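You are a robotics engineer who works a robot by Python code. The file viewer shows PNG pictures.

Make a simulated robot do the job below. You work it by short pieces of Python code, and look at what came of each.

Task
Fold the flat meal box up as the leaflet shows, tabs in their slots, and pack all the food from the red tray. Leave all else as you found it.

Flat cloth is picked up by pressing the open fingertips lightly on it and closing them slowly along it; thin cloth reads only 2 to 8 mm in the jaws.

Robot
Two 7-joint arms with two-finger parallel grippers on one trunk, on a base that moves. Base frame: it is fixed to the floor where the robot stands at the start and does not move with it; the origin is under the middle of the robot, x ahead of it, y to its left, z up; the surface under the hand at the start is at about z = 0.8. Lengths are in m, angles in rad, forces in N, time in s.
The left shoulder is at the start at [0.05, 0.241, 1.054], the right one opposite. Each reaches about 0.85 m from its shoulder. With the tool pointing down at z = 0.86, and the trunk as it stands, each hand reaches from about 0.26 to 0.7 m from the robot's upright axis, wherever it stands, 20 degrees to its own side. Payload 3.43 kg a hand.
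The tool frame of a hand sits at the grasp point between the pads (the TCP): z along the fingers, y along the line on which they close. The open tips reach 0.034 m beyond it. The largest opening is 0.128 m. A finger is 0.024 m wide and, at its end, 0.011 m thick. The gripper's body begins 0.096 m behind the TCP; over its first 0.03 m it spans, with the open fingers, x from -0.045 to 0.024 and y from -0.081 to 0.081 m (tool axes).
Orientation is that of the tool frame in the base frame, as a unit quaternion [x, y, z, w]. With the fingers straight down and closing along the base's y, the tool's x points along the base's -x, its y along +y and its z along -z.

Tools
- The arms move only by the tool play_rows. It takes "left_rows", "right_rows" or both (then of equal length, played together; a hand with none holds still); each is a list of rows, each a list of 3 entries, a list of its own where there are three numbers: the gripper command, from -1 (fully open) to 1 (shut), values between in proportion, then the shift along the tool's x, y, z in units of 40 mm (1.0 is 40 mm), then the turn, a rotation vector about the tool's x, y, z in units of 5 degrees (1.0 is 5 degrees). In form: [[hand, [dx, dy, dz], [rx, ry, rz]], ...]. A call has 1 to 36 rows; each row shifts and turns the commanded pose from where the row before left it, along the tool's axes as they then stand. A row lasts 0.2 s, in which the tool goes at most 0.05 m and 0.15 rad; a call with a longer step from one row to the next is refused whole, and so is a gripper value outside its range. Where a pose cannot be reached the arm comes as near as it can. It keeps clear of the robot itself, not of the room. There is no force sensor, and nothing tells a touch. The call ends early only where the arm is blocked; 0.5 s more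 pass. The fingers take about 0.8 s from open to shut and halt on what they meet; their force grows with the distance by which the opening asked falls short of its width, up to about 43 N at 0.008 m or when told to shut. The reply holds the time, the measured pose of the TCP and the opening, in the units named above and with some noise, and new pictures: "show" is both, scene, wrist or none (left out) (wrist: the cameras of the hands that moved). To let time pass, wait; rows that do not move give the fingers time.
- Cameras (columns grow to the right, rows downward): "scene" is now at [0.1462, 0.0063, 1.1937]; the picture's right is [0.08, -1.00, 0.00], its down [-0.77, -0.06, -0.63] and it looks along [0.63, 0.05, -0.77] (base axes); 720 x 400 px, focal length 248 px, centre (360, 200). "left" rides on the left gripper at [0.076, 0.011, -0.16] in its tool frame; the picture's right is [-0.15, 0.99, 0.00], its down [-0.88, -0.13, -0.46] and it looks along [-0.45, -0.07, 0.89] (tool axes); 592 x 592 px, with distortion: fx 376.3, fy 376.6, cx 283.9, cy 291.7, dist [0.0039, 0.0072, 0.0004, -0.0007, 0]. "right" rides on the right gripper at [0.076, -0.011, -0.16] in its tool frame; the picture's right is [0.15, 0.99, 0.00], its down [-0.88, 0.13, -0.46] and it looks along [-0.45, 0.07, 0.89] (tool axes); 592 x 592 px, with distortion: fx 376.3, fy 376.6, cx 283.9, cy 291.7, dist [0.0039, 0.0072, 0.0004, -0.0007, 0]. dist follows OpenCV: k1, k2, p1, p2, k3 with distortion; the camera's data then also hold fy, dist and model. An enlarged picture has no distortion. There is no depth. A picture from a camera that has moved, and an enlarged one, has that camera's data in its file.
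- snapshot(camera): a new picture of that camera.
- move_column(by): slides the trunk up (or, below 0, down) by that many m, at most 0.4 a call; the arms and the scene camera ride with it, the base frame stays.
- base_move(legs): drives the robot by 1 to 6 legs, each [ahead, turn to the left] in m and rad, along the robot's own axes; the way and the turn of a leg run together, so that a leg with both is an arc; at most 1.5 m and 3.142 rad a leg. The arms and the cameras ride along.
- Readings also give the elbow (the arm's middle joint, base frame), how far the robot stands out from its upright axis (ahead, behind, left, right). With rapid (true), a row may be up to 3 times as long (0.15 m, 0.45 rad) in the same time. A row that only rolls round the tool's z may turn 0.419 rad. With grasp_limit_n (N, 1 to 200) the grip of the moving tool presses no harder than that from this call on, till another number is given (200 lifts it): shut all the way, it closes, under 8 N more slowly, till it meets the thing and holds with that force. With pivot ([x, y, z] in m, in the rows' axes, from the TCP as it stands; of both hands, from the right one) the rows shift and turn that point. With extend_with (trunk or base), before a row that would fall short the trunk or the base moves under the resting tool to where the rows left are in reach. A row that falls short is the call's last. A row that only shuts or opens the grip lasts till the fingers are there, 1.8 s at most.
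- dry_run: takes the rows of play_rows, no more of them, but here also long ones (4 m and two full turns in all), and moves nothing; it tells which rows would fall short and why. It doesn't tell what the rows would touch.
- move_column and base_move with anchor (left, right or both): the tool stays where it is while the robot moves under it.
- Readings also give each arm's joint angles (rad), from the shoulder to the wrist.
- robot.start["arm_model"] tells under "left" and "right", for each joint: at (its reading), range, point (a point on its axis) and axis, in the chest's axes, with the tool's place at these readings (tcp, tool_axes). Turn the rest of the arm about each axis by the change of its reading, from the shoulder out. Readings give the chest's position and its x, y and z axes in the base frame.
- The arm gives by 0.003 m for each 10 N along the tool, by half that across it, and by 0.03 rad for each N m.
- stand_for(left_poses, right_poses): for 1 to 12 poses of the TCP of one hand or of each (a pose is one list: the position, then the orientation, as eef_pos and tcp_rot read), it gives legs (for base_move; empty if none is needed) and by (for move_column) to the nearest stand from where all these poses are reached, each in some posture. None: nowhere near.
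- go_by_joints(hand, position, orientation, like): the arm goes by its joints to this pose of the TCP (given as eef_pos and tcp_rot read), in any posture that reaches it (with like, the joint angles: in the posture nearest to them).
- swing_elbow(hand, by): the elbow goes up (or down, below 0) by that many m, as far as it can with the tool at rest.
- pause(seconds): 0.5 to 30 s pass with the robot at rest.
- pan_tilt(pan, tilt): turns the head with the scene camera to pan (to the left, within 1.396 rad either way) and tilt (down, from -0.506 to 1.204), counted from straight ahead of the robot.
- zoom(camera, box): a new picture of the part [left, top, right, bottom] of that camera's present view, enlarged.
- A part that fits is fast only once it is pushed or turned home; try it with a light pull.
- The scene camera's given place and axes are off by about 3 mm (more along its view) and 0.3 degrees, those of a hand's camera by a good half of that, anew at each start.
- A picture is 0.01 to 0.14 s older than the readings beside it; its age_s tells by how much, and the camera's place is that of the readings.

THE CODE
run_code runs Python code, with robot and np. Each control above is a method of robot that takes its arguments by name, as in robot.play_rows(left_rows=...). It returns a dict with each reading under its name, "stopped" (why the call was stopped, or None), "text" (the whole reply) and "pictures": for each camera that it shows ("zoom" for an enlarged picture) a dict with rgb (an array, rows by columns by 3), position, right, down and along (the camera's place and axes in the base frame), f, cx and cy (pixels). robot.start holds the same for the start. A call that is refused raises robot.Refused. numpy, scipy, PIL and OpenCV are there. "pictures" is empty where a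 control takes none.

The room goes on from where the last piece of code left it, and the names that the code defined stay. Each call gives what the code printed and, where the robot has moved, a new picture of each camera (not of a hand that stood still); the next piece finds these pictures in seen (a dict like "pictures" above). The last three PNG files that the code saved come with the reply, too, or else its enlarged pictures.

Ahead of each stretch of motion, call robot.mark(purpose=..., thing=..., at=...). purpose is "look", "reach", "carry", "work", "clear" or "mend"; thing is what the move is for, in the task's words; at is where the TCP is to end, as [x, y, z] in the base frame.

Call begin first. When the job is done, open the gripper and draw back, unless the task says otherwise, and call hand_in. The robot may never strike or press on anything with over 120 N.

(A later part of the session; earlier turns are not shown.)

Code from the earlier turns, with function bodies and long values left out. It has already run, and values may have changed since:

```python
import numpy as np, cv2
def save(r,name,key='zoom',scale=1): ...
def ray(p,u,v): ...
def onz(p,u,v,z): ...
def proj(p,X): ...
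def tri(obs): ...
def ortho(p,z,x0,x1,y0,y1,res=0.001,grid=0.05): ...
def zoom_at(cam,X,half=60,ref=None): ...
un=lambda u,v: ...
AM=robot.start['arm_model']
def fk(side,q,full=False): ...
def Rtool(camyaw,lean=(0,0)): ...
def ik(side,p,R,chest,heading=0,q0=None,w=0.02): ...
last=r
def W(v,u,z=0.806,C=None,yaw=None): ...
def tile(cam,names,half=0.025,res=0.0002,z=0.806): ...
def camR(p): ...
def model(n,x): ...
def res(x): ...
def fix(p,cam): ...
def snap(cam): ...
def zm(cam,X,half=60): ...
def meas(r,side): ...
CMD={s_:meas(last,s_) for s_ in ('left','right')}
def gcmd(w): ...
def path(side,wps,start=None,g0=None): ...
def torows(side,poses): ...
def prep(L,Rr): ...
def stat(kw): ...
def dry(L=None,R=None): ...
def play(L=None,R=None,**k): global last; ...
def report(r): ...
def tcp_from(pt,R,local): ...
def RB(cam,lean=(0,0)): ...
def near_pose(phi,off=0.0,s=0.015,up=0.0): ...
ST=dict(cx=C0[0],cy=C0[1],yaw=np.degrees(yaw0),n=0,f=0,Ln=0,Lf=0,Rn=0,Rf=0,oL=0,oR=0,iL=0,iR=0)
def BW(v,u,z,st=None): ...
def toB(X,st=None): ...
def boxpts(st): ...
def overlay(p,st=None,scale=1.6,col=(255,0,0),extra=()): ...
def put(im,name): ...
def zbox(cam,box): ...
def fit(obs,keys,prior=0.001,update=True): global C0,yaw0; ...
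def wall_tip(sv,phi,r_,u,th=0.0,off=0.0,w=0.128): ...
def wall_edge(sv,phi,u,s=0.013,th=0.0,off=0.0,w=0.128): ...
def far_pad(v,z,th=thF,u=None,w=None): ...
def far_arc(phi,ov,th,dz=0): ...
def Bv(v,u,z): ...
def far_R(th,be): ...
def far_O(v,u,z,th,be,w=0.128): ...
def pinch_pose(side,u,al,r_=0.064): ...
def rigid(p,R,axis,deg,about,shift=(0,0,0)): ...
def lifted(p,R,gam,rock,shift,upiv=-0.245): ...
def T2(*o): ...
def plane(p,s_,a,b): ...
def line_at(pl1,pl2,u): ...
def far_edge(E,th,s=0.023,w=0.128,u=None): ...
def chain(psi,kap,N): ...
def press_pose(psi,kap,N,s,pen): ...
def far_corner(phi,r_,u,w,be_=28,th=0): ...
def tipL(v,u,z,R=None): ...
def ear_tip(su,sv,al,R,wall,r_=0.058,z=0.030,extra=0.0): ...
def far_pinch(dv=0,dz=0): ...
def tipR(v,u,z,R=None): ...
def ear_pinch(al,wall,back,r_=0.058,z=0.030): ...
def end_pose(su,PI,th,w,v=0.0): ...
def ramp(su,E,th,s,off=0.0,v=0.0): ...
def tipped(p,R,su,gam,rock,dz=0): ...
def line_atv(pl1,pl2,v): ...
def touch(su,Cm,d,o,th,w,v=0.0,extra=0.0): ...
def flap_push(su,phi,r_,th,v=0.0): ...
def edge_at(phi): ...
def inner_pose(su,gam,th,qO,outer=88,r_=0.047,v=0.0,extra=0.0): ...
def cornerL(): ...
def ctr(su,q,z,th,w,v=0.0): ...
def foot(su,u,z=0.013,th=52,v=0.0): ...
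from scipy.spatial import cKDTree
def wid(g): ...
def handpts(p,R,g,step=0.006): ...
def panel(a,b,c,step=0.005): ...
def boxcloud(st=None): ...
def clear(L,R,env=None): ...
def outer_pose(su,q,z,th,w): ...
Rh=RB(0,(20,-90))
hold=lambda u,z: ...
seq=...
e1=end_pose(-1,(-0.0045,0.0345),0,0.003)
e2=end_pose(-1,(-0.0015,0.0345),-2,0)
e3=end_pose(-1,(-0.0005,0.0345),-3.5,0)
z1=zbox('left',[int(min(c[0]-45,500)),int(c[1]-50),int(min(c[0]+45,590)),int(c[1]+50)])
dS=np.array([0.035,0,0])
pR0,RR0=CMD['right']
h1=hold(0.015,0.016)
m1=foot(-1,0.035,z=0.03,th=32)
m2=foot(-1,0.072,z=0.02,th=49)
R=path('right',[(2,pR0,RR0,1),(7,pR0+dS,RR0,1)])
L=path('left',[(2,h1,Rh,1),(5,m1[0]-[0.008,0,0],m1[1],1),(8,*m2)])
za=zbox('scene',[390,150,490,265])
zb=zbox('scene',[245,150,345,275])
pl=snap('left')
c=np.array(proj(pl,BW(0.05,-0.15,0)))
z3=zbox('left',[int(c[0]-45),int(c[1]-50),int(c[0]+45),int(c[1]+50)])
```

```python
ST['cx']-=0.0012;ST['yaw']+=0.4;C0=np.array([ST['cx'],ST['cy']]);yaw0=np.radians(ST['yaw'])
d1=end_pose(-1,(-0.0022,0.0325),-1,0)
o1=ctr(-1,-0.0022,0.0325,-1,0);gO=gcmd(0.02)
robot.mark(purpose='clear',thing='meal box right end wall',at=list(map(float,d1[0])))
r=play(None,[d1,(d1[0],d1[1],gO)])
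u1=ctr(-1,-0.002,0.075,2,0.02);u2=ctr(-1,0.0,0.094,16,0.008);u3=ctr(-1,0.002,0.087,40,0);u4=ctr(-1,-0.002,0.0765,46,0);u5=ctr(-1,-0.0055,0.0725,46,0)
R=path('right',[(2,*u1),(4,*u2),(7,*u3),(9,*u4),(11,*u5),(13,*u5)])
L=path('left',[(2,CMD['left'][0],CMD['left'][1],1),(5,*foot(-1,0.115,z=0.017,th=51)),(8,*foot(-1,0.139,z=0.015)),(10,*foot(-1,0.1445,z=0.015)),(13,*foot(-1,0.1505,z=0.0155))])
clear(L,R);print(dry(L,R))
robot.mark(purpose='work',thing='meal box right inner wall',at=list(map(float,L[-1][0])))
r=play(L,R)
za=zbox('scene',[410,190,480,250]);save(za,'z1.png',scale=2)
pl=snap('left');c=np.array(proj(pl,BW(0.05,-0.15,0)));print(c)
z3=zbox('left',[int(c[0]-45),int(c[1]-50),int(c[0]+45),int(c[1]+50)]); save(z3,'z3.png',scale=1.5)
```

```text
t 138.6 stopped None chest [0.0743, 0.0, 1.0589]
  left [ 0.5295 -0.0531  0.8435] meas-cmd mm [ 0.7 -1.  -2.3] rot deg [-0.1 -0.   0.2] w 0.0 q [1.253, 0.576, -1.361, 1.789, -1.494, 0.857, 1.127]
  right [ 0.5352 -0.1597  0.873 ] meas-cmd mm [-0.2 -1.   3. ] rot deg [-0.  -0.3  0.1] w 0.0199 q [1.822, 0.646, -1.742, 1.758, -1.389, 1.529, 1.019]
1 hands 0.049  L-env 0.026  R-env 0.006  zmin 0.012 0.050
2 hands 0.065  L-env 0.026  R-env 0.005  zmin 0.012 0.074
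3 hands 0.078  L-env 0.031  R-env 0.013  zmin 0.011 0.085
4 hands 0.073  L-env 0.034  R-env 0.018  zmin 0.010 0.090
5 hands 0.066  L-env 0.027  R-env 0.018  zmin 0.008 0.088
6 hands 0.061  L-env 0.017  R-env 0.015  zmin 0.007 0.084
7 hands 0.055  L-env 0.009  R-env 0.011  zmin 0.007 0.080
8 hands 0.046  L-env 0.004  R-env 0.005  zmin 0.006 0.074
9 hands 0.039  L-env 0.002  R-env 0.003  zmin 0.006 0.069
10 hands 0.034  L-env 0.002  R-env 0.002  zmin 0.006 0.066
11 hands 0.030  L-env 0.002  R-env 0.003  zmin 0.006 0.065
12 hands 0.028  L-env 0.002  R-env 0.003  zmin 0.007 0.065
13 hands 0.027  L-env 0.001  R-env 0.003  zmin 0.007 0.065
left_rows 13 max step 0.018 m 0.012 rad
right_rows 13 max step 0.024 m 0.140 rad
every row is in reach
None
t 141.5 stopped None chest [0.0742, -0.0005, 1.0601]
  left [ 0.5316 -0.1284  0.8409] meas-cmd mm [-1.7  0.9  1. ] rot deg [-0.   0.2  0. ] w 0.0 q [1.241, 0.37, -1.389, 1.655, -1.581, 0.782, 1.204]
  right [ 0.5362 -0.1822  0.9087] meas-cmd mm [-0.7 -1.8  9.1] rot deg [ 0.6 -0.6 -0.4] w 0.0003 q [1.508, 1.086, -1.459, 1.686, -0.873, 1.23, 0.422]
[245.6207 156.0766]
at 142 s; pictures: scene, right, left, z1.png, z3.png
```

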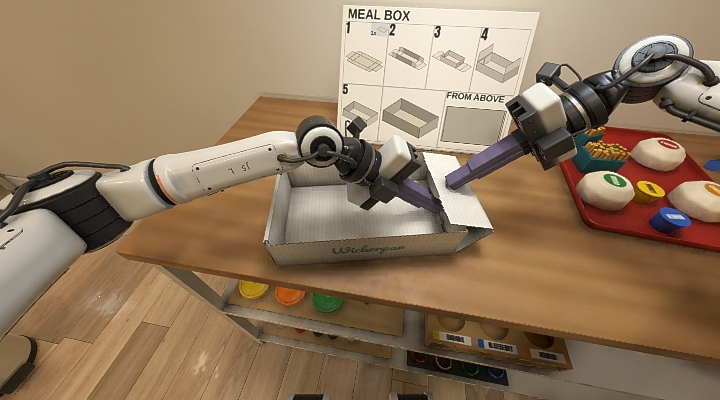

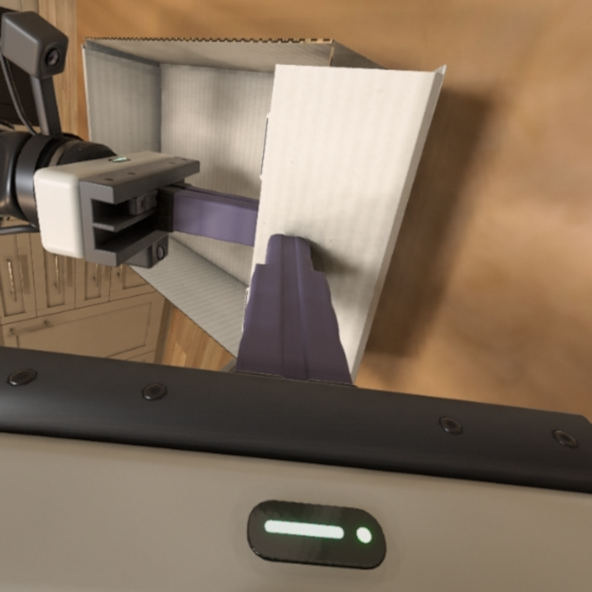

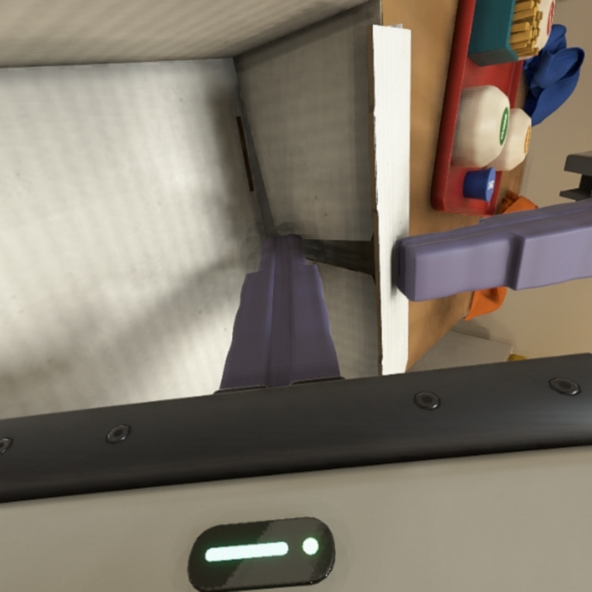

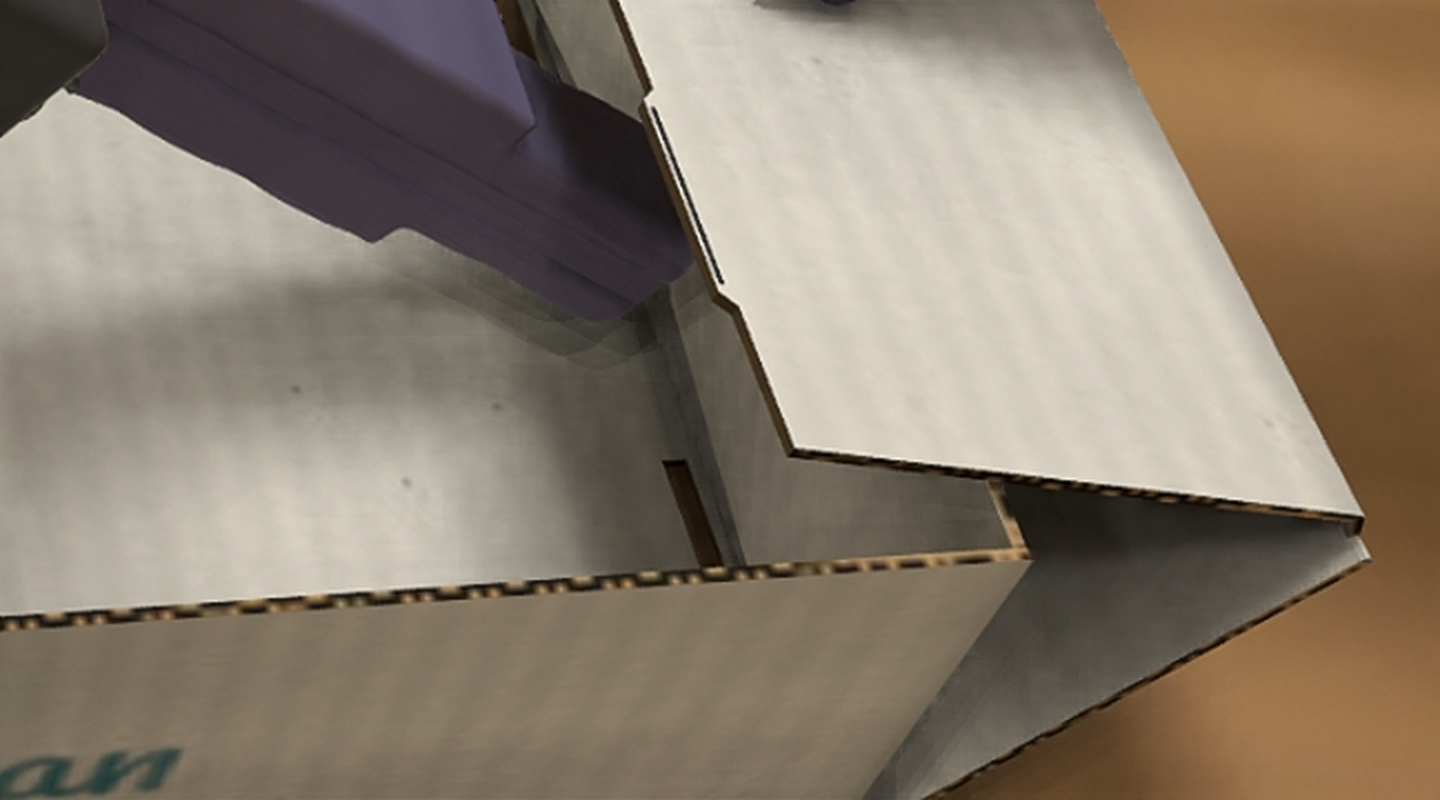

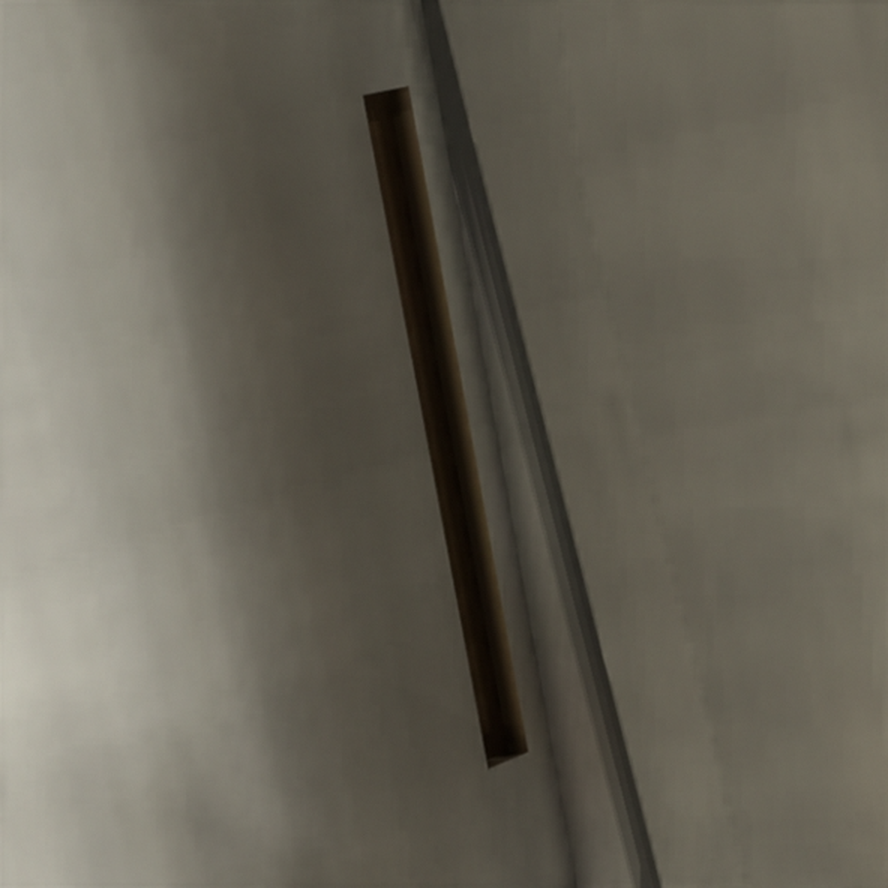

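```python
zb=zbox('scene',[250,225,310,275])
put(overlay(zb,scale=1.5),'z2.png')
fit([(z3,1.5,'slotRf+',386,92),(z3,1.5,'slotRf-',506,758),(za,2,'slotRn+',675,461),(za,2,'wallRn',1027,554),(za,2,'outRn',1365,556),(za,2,'inRn',792,453)],['cx','cy','n','oR','iR'],update=False)
```

```text
{'cx': 0.5257, 'cy': -0.0064, 'n': 87.1152, 'oR': 52.6185, 'iR': 113.766} res mm [ 1.1 -0.7  0.9 -1.  -0.3  0.1 -0.3  0.1 -0.6  2.4 -0.4 -0.4]
at 142 s; pictures: z2.png
```

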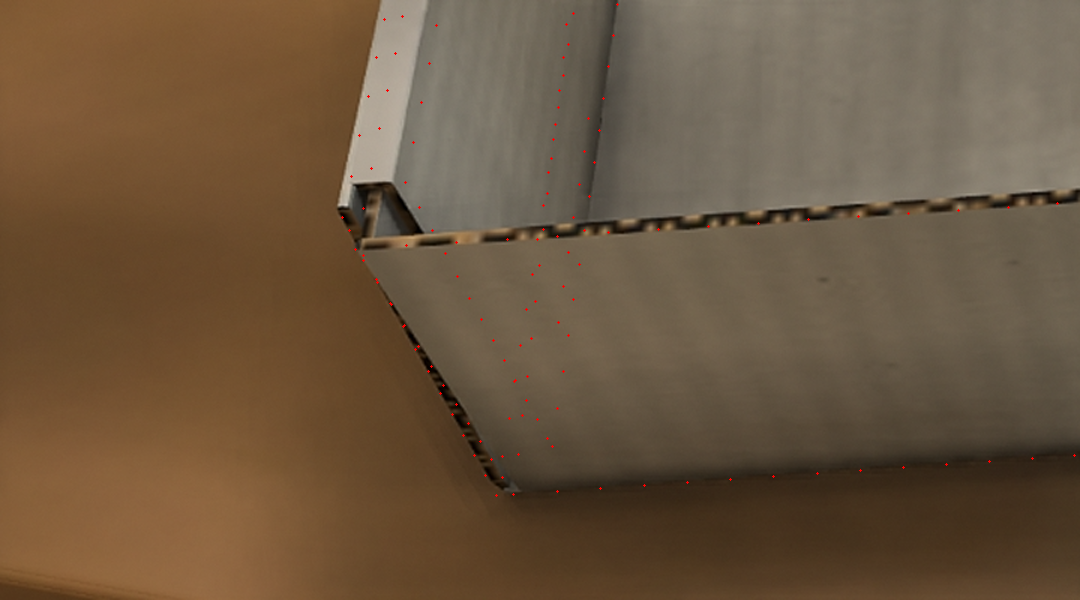

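```python
ST.update(cx=0.5252,cy=-0.0062,oR=50,iR=112);C0=np.array([ST['cx'],ST['cy']])
vR=0.02
def outer_pose(su,q,z,th,w,v=0.0):
    t=np.radians(th);return end_pose(su,np.array([q,z])+w*np.array([-np.cos(t),np.sin(t)]),th,w,v)
Rh=RB(0,(20,-90));hold=lambda u,z,v=-0.03:tcp_from(BW(v,u,z),Rh,[0,0,0.034])
B0=ctr(-1,0.006,0.101,39,0.04,v=0.005)
A0=outer_pose(-1,0.061,0.081,29,0.09,vR);A1=outer_pose(-1,0.061,0.052,28,0.09,vR);A2=outer_pose(-1,0.040,0.051,26,0.083,vR);A3=outer_pose(-1,0.020,0.051,23,0.074,vR)
A4=inner_pose(-1,108,18,0.007,86,v=vR);A5=inner_pose(-1,114,16,0.004,88,v=vR)
R=path('right',[(3,*B0),(7,*A0),(10,*A1),(12,*A2),(14,*A3),(16,*A4),(17,*A5)])
R+=[inner_pose(-1,*a,v=vR) for a in seq]
e1=end_pose(-1,(-0.0045,0.0325),0,0.003,vR);e2=end_pose(-1,(-0.0015,0.0325),-2,0,vR);e3=end_pose(-1,(-0.0005,0.0325),-3.3,0,vR)
R+=[e1,e2,e3,e3]
L=path('left',[(3,*foot(-1,0.10,z=0.02,th=46,v=-0.005)),(6,*foot(-1,0.025,z=0.02,th=28,v=-0.02)),(8,hold(0.01,0.004),Rh,1),(10,hold(0.01,-0.0065),Rh,1)])
clear(L,R);print(dry(L,R))
Rt=RB(0,(35,0))
def toppress(z,v=-0.058,q=-0.005): return tcp_from(BW(v,-(0.156+q),z),Rt,[-0.010,0,0.034]),Rt,1
tp=toppress(0.075);a=handpts(*tp);b=handpts(*e3);print('hands',cKDTree(a).query(b)[0].min())
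print(ik('left',tp[0],tp[1],np.array(last['chest_position']) if 'chest_position' in last else np.array([0.0742,0,1.06]),q0=[1.513,0.578,-1.497,1.92,-1.545,1.281,1.395]))
print([k for k in last.keys()])
```

```text
108 PI [-0.0416  0.0663] w 0.0511 O tip z 0.050
114 PI [-0.0432  0.0617] w 0.0491 O tip z 0.048
121 PI [-0.0428  0.0564] w 0.0460 O tip z 0.046
131 PI [-0.0398  0.0492] w 0.0421 O tip z 0.041
141 PI [-0.0357  0.0428] w 0.0371 O tip z 0.038
150 PI [-0.0305  0.0377] w 0.0317 O tip z 0.035
158 PI [-0.0253  0.0338] w 0.0263 O tip z 0.032
165 PI [-0.0203  0.031 ] w 0.0213 O tip z 0.030
171 PI [-0.0157  0.029 ] w 0.0167 O tip z 0.029
176 PI [-0.0117  0.0278] w 0.0127 O tip z 0.028
1 hands 0.039  L-env 0.022  R-env 0.002  zmin 0.008 0.067
2 hands 0.062  L-env 0.038  R-env 0.004  zmin 0.010 0.077
3 hands 0.082  L-env 0.048  R-env 0.011  zmin 0.012 0.081
4 hands 0.095  L-env 0.045  R-env 0.013  zmin 0.013 0.080
5 hands 0.103  L-env 0.041  R-env 0.015  zmin 0.015 0.079
6 hands 0.107  L-env 0.041  R-env 0.019  zmin 0.015 0.077
7 hands 0.111  L-env 0.035  R-env 0.022  zmin 0.009 0.076
8 hands 0.112  L-env 0.030  R-env 0.018  zmin 0.000 0.069
9 hands 0.114  L-env 0.025  R-env 0.014  zmin -0.007 0.055
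10 hands 0.116  L-env 0.023  R-env 0.009  zmin -0.010 0.047
11 hands 0.111  L-env 0.023  R-env 0.004  zmin -0.010 0.046
12 hands 0.101  L-env 0.023  R-env 0.001  zmin -0.010 0.046
13 hands 0.093  L-env 0.023  R-env 0.002  zmin -0.010 0.047
14 hands 0.088  L-env 0.023  R-env 0.001  zmin -0.010 0.047
15 hands 0.092  L-env 0.023  R-env 0.002  zmin -0.010 0.047
16 hands 0.096  L-env 0.023  R-env 0.002  zmin -0.010 0.047
17 hands 0.088  L-env 0.023  R-env 0.001  zmin -0.010 0.045
18 hands 0.080  L-env 0.023  R-env 0.001  zmin -0.010 0.043
19 hands 0.072  L-env 0.023  R-env 0.002  zmin -0.010 0.039
20 hands 0.064  L-env 0.023  R-env 0.001  zmin -0.010 0.036
21 hands 0.059  L-env 0.023  R-env 0.001  zmin -0.010 0.034
22 hands 0.055  L-env 0.023  R-env 0.001  zmin -0.010 0.032
23 hands 0.052  L-env 0.023  R-env 0.002  zmin -0.010 0.030
24 hands 0.051  L-env 0.023  R-env 0.001  zmin -0.010 0.029
25 hands 0.050  L-env 0.023  R-env 0.002  zmin -0.010 0.028
26 hands 0.054  L-env 0.023  R-env 0.001  zmin -0.010 0.032
27 hands 0.050  L-env 0.023  R-env 0.000  zmin -0.010 0.032
28 hands 0.048  L-env 0.023  R-env 0.000  zmin -0.010 0.032
29 hands 0.048  L-env 0.023  R-env 0.000  zmin -0.010 0.032
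left_rows 29 max step 0.025 m 0.105 rad
right_rows 29 max step 0.015 m 0.052 rad
every row is in reach
None
hands 0.045592976336077784
(array([ 2.0146, -0.3512, -1.7217,  1.5512, -1.7115,  1.5128,  1.9776]), np.float64(2.1768558233199306e-05), np.float64(0.05024359127478628), array([0.3822, 0.1159, 1.1794]))
['stopped', 'text', 't', 'left_eef_pos', 'left_tcp_rot', 'left_width', 'left_joint angles', 'left_elbow', 'right_eef_pos', 'right_tcp_rot', 'right_width', 'right_joint angles', 'right_elbow', "left joints allow a turn about the tool's z of", "right joints allow a turn about the tool's z of", 'trunk travel left (down, up)', 'robot x, y, heading', 'stands out', 'chest position', 'chest axes', 'head pan, tilt', 'pictures']
at 142 s; pictures: scene
```

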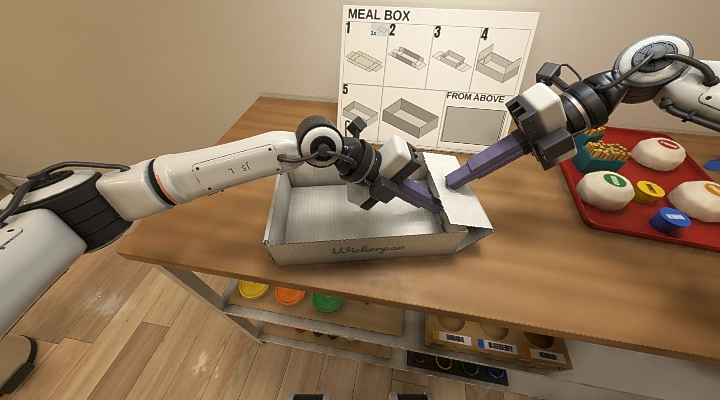

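```python
chest=np.array(last['chest position'])
def toppress(z,lean,az,v=-0.058,q=-0.004):
    Rt=RB(az,(lean,az));return tcp_from(BW(v,-(0.156+q),z),Rt,[-0.010,0,0.034]),Rt,1
for lean,az in[(35,0),(35,-25),(35,-40),(30,-35)]:
    tp=toppress(0.075,lean,az);a=handpts(*tp);b=handpts(*e3)
    q,e,mg,el=ik('left',tp[0],tp[1],chest,q0=[1.513,0.578,-1.497,1.92,-1.545,1.281,1.395])
    print(lean,az,'hands %.3f'%cKDTree(a).query(b)[0].min(),q.round(2),round(mg,2),el.round(3))
    m=toppress(0.10,lean,az,q=-0.07,v=-0.07)
    print(dry([(hold(0.01,0.0),Rh,1),(hold(0.01,0.0),Rh,1),m,tp],[A0,e3,e3,e3]))
print(np.array(AM['left']['range']).round(2).tolist())
```

```text
35 0 hands 0.046 [ 2.01 -0.35 -1.72  1.55 -1.71  1.51  1.98] 0.05 [0.382 0.115 1.179]
left_rows 4 max step 0.157 m 0.701 rad
right_rows 4 max step 0.078 m 0.564 rad
left hand would fall short: row 4 (row 4: the arm would meet the robot's body; short by 0.019 m and 0.0 rad; no clear posture reaches the last pose from here; it does with the tool turned by [-0.14, -0.192, -0.105] rad about the base axes; with extend_with the robot looks for a place from which the rows are in reach)
None
35 -25 hands 0.032 [ 1.96 -0.14 -1.7   1.78 -1.85  1.32  1.65] 0.26 [0.406 0.176 1.173]
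left_rows 4 max step 0.153 m 0.762 rad
right_rows 4 max step 0.078 m 0.564 rad
every row is in reach
None
35 -40 hands 0.019 [ 1.9  -0.02 -1.67  1.86 -1.9   1.21  1.38] 0.38 [0.418 0.215 1.157]
left_rows 4 max step 0.151 m 0.900 rad
right_rows 4 max step 0.078 m 0.564 rad
every row is in reach
None
30 -35 hands 0.011 [ 1.92 -0.08 -1.67  1.75 -1.76  1.25  1.37] 0.32 [0.413 0.197 1.165]
left_rows 4 max step 0.153 m 0.802 rad
right_rows 4 max step 0.078 m 0.564 rad
every row is in reach
None
[[-1.15, 2.97], [-0.4, 2.57], [-2.57, 2.57], [0.03, 2.51], [-2.86, 2.86], [-2.01, 2.01], [-3.0, 3.0]]
at 142 s; pictures: scene
```

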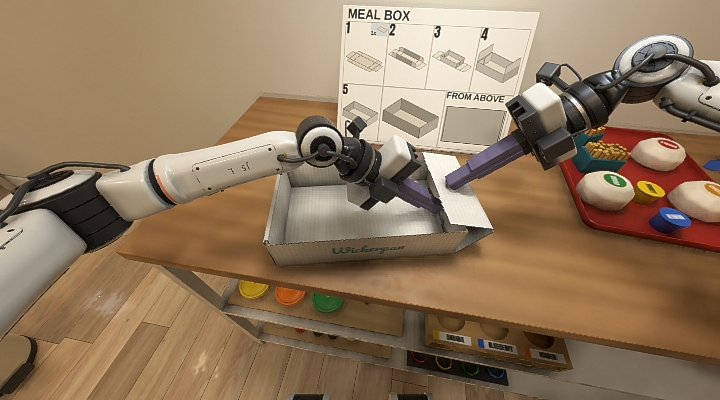

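```python
robot.mark(purpose='mend',thing='meal box right end wall',at=list(map(float,e3[0])))
r=play(L,R)
za=zbox('scene',[410,190,480,250]);save(za,'z1.png',scale=2)
pl=snap('left');c=np.array(proj(pl,BW(0.05,-0.15,0)));print(c)
z3=zbox('left',[int(min(c[0]-45,500)),max(0,int(c[1]-50)),int(min(c[0]+45,590)),max(0,int(c[1]-50))+100]); save(z3,'z3.png',scale=1.5)
```

```text
t 147.4 stopped None chest [0.0741, 0.0004, 1.0578]
  left [0.4938 0.0132 0.837 ] meas-cmd mm [ 0.  -0.1  8.1] rot deg [ 0.1 -0.2  0.2] w 0.0 q [1.515, 0.532, -1.504, 1.885, -1.555, 1.276, 1.415]
  right [ 0.5543 -0.1569  0.8702] meas-cmd mm [-1.5  1.1  0.3] rot deg [ 1.4 -0.1 -0.1] w 0.0068 q [1.826, 0.592, -1.763, 1.662, -1.388, 1.532, 0.976]
[529.0214  43.8658]
at 147 s; pictures: scene, right, left, z1.png, z3.png
```

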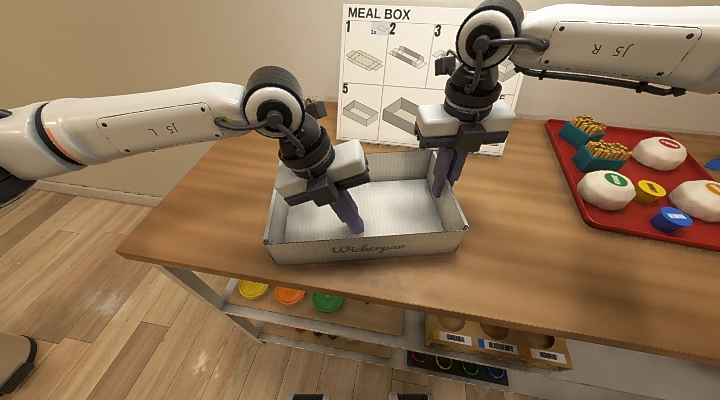

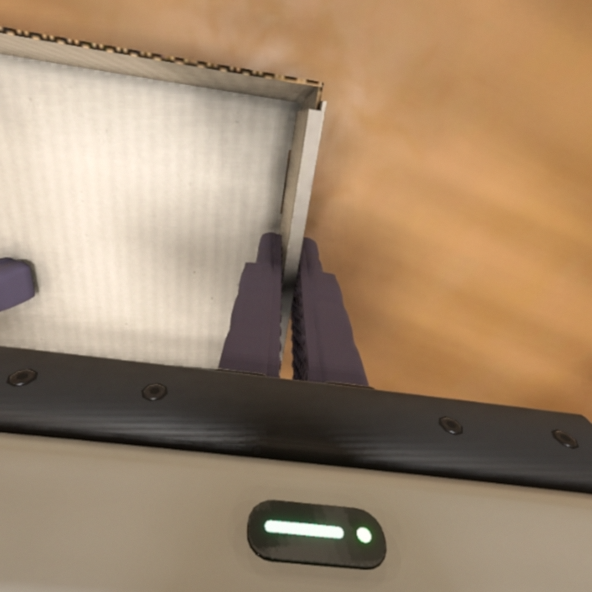

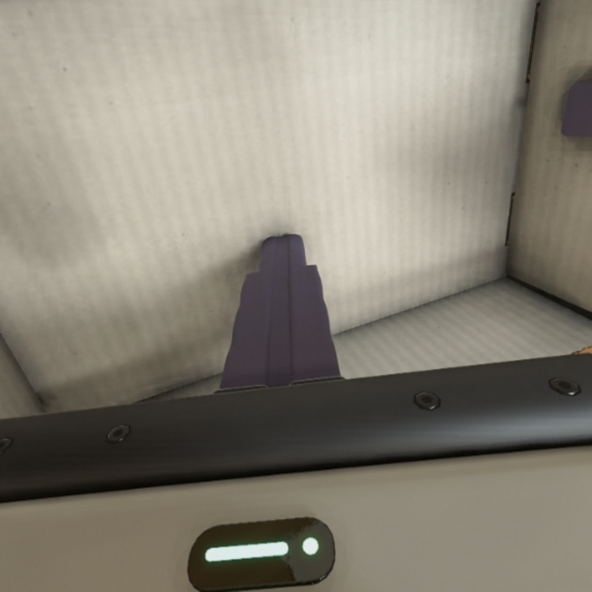

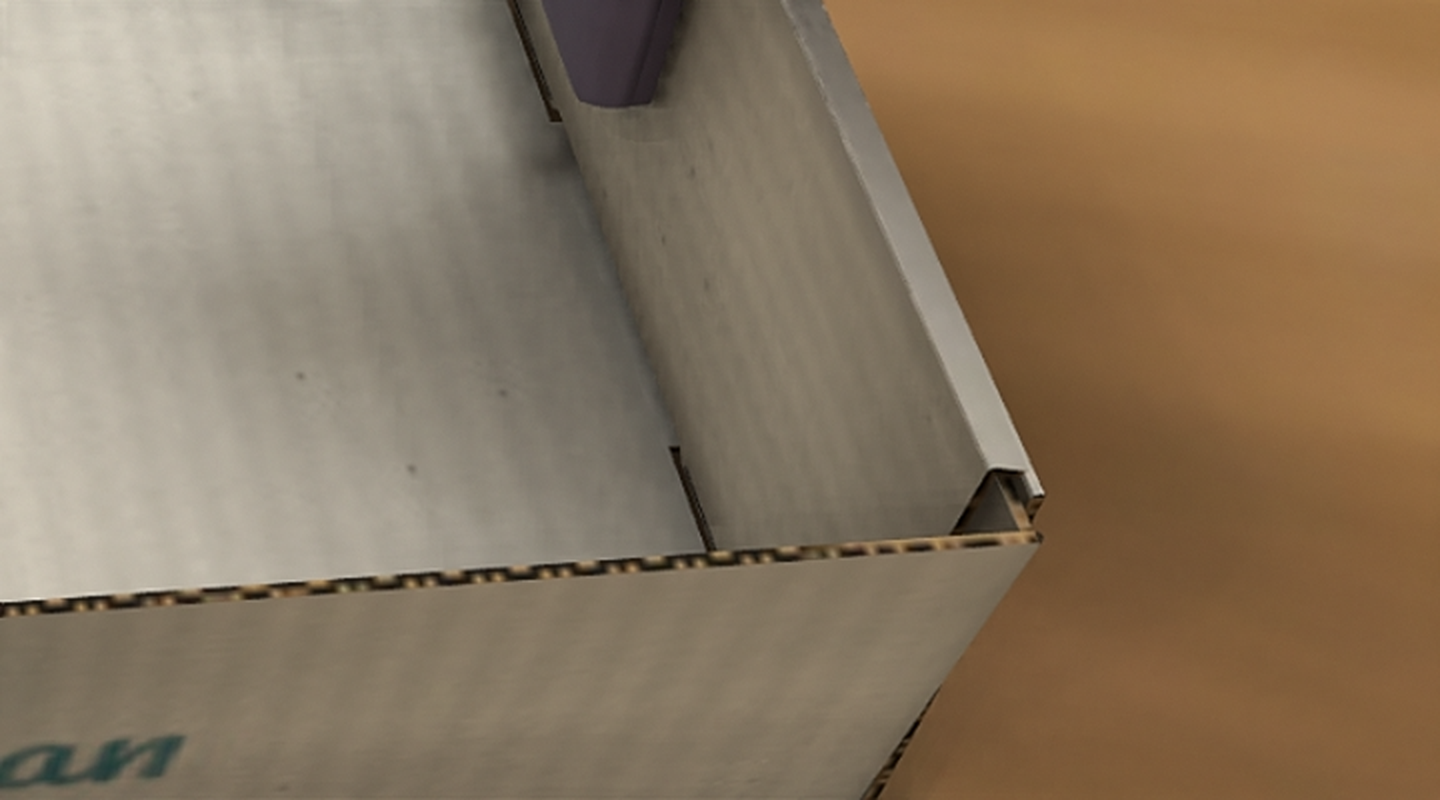

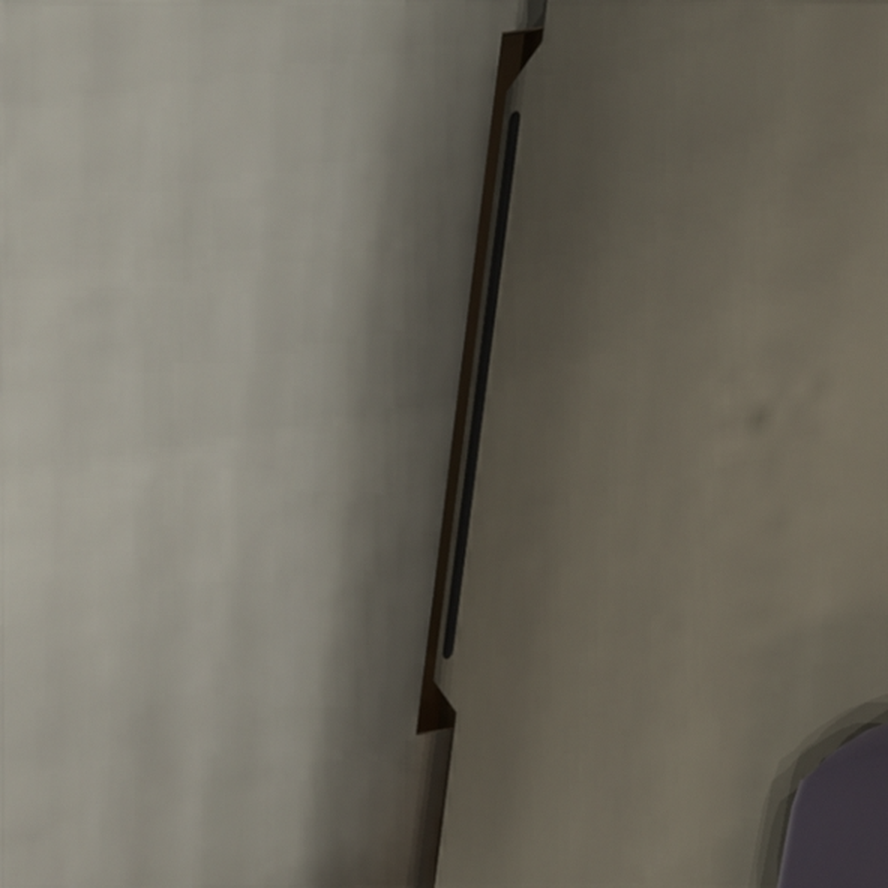

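```python
ST.update(oR=90,iR=180)
Rm1=RB(-8,(24,-62));Rm2=RB(-20,(33,-33))
w1=(tcp_from(BW(-0.042,-0.005,0.045),Rm1,[0,0,0.034]),Rm1,1)
w2=(tcp_from(BW(-0.062,-0.075,0.092),Rm2,[0,0,0.034]),Rm2,1)
w3=toppress(0.094,36,-25,q=-0.022);w4=toppress(0.084,36,-25)
L=path('left',[(3,*w1),(7,*w2),(10,*w3),(12,*w4)])
R=[(*CMD['right'],1)]*12
clear(L,R);print(dry(L,R))
```

```text
1 hands 0.043  L-env 0.027  R-env 0.001  zmin -0.001 0.032
2 hands 0.039  L-env 0.038  R-env 0.001  zmin 0.020 0.032
3 hands 0.045  L-env 0.036  R-env 0.001  zmin 0.039 0.032
4 hands 0.055  L-env 0.031  R-env 0.001  zmin 0.052 0.032
5 hands 0.059  L-env 0.028  R-env 0.001  zmin 0.066 0.032
6 hands 0.054  L-env 0.026  R-env 0.001  zmin 0.077 0.032
7 hands 0.050  L-env 0.027  R-env 0.001  zmin 0.084 0.032
8 hands 0.044  L-env 0.030  R-env 0.001  zmin 0.088 0.032
9 hands 0.037  L-env 0.028  R-env 0.001  zmin 0.091 0.032
10 hands 0.035  L-env 0.019  R-env 0.001  zmin 0.093 0.032
11 hands 0.035  L-env 0.013  R-env 0.001  zmin 0.088 0.032
12 hands 0.035  L-env 0.008  R-env 0.001  zmin 0.083 0.032
left_rows 12 max step 0.025 m 0.097 rad
right_rows 12 max step 0.000 m 0.000 rad
every row is in reach
None
at 147 s; pictures: scene
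```

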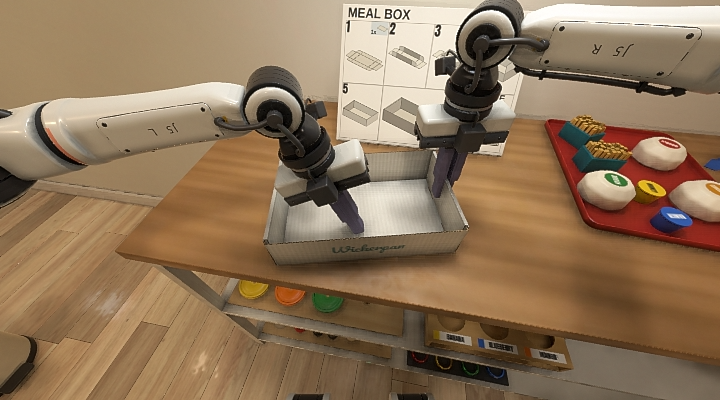

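```python
pR_,RR_=CMD['right']
R=path('right',[(3,pR_+[0,0,-0.0015],RR_,1),(12,pR_+[0,0,-0.0015],RR_,1)])
robot.mark(purpose='reach',thing='top of the meal box right end wall',at=list(map(float,w4[0])))
r=play(L,R,grasp_limit_n=24)
za=zbox('scene',[410,170,490,250]);save(za,'z1.png',scale=2)
z2=zbox('right',[260,130,330,230]);save(z2,'z2.png',scale=1.5)
z3=zbox('left',[220,160,350,290]);save(z3,'z3.png',scale=1.5)
```

```text
t 150.3 stopped None chest [0.0756, 0.0009, 1.0545]
  left [ 0.4663 -0.1587  0.9219] meas-cmd mm [-0.5 -1.1  1. ] rot deg [-0.2  0.   0.2] w 0.0 q [1.864, -0.136, -1.588, 1.789, -1.932, 1.457, 1.62]
  right [ 0.5553 -0.1587  0.8708] meas-cmd mm [-0.5 -0.7  2.4] rot deg [ 1.6  0.1 -0.1] w 0.006 q [1.829, 0.597, -1.758, 1.66, -1.381, 1.538, 0.969]
at 150 s; pictures: scene, left, z1.png, z2.png, z3.png
```

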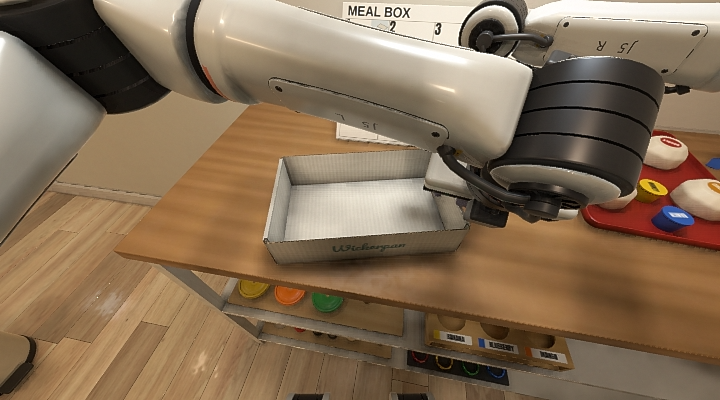

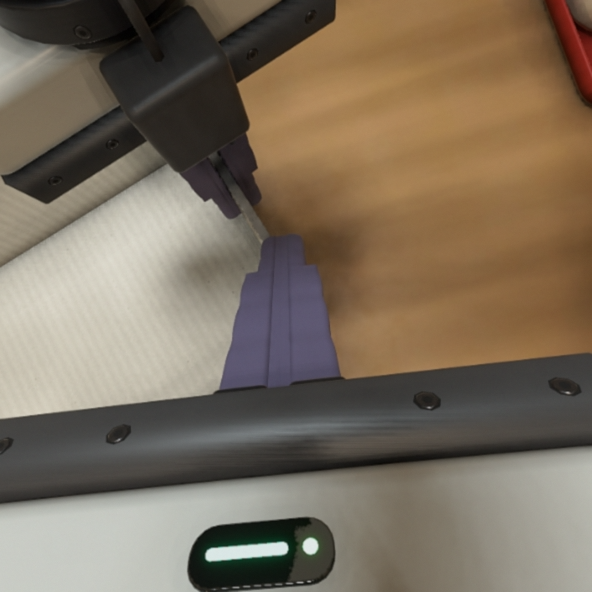

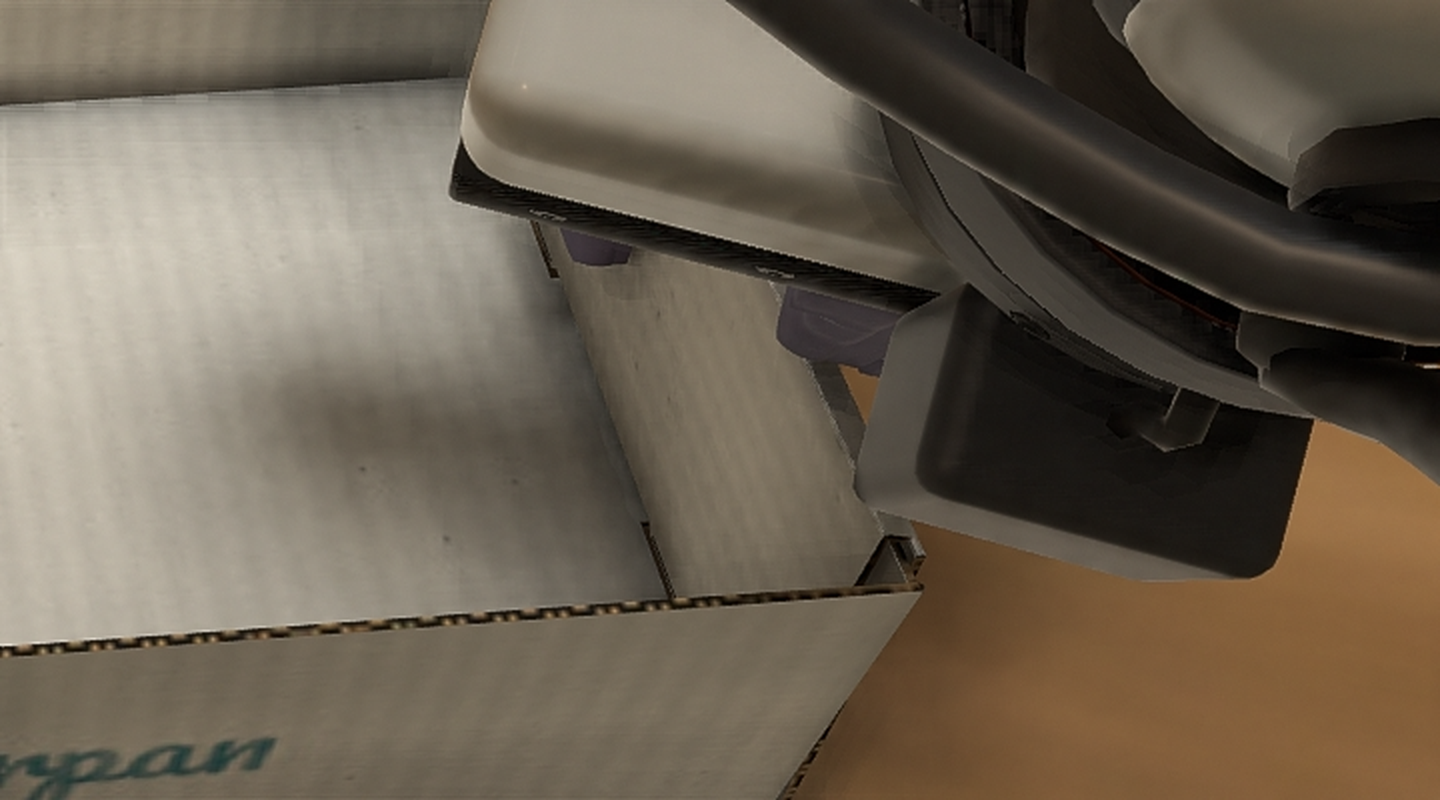

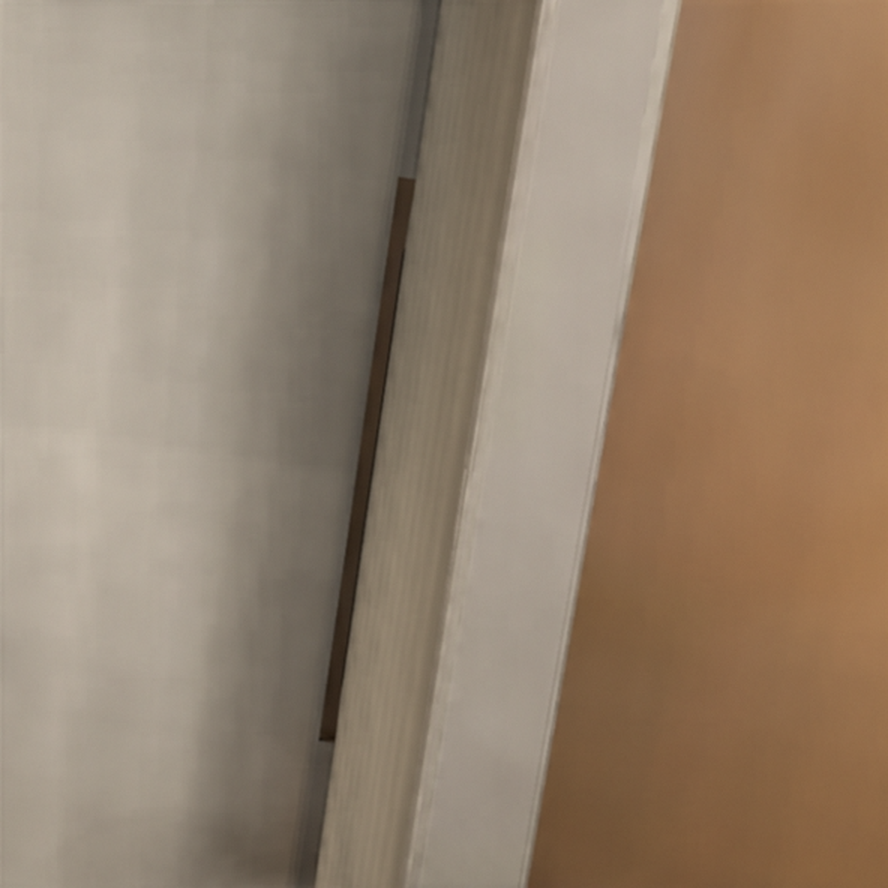

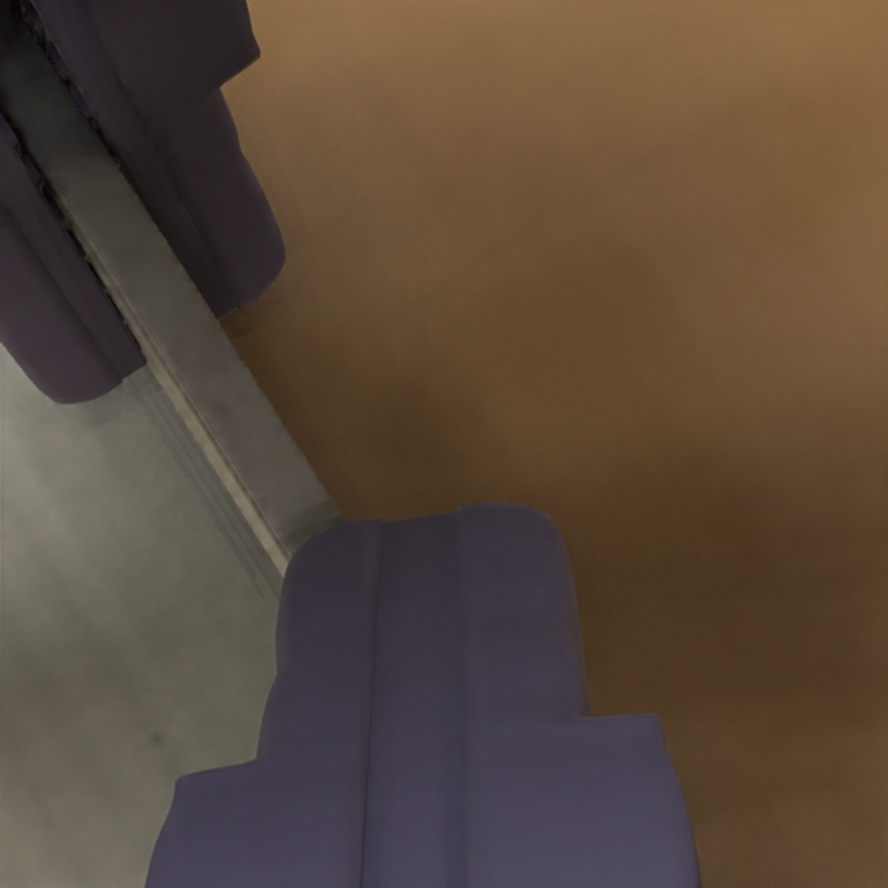

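```python
t0=toppress(0.076,36,-25);t1=toppress(0.0645,36,-25,v=-0.0553,q=-0.003)
L=path('left',[(2,*t0),(5,*t1),(6,*t1)])
robot.mark(purpose='work',thing='meal box right tabs into their slots',at=list(map(float,t1[0])))
r=play(L,None)
za=zbox('scene',[430,205,480,245]);save(za,'z1.png',scale=2)
z2=zbox('right',[260,130,330,230]);save(z2,'z2.png',scale=1.5)
z3=zbox('scene',[425,188,455,208]);save(z3,'z3.png',scale=1.5)
```

```text
t 151.6 stopped None chest [0.0743, 0.0004, 1.0554]
  left [ 0.4664 -0.1576  0.9133] meas-cmd mm [-3.2  0.8 11.9] rot deg [-0.8 -0.7  0.3] w 0.0 q [1.848, -0.136, -1.609, 1.805, -1.969, 1.449, 1.644]
  right [ 0.5555 -0.1585  0.869 ] meas-cmd mm [-0.3 -0.5  0.6] rot deg [ 1.6  0.1 -0.1] w 0.0062 q [1.824, 0.599, -1.759, 1.656, -1.384, 1.532, 0.963]
at 152 s; pictures: scene, left, z1.png, z2.png, z3.png
```

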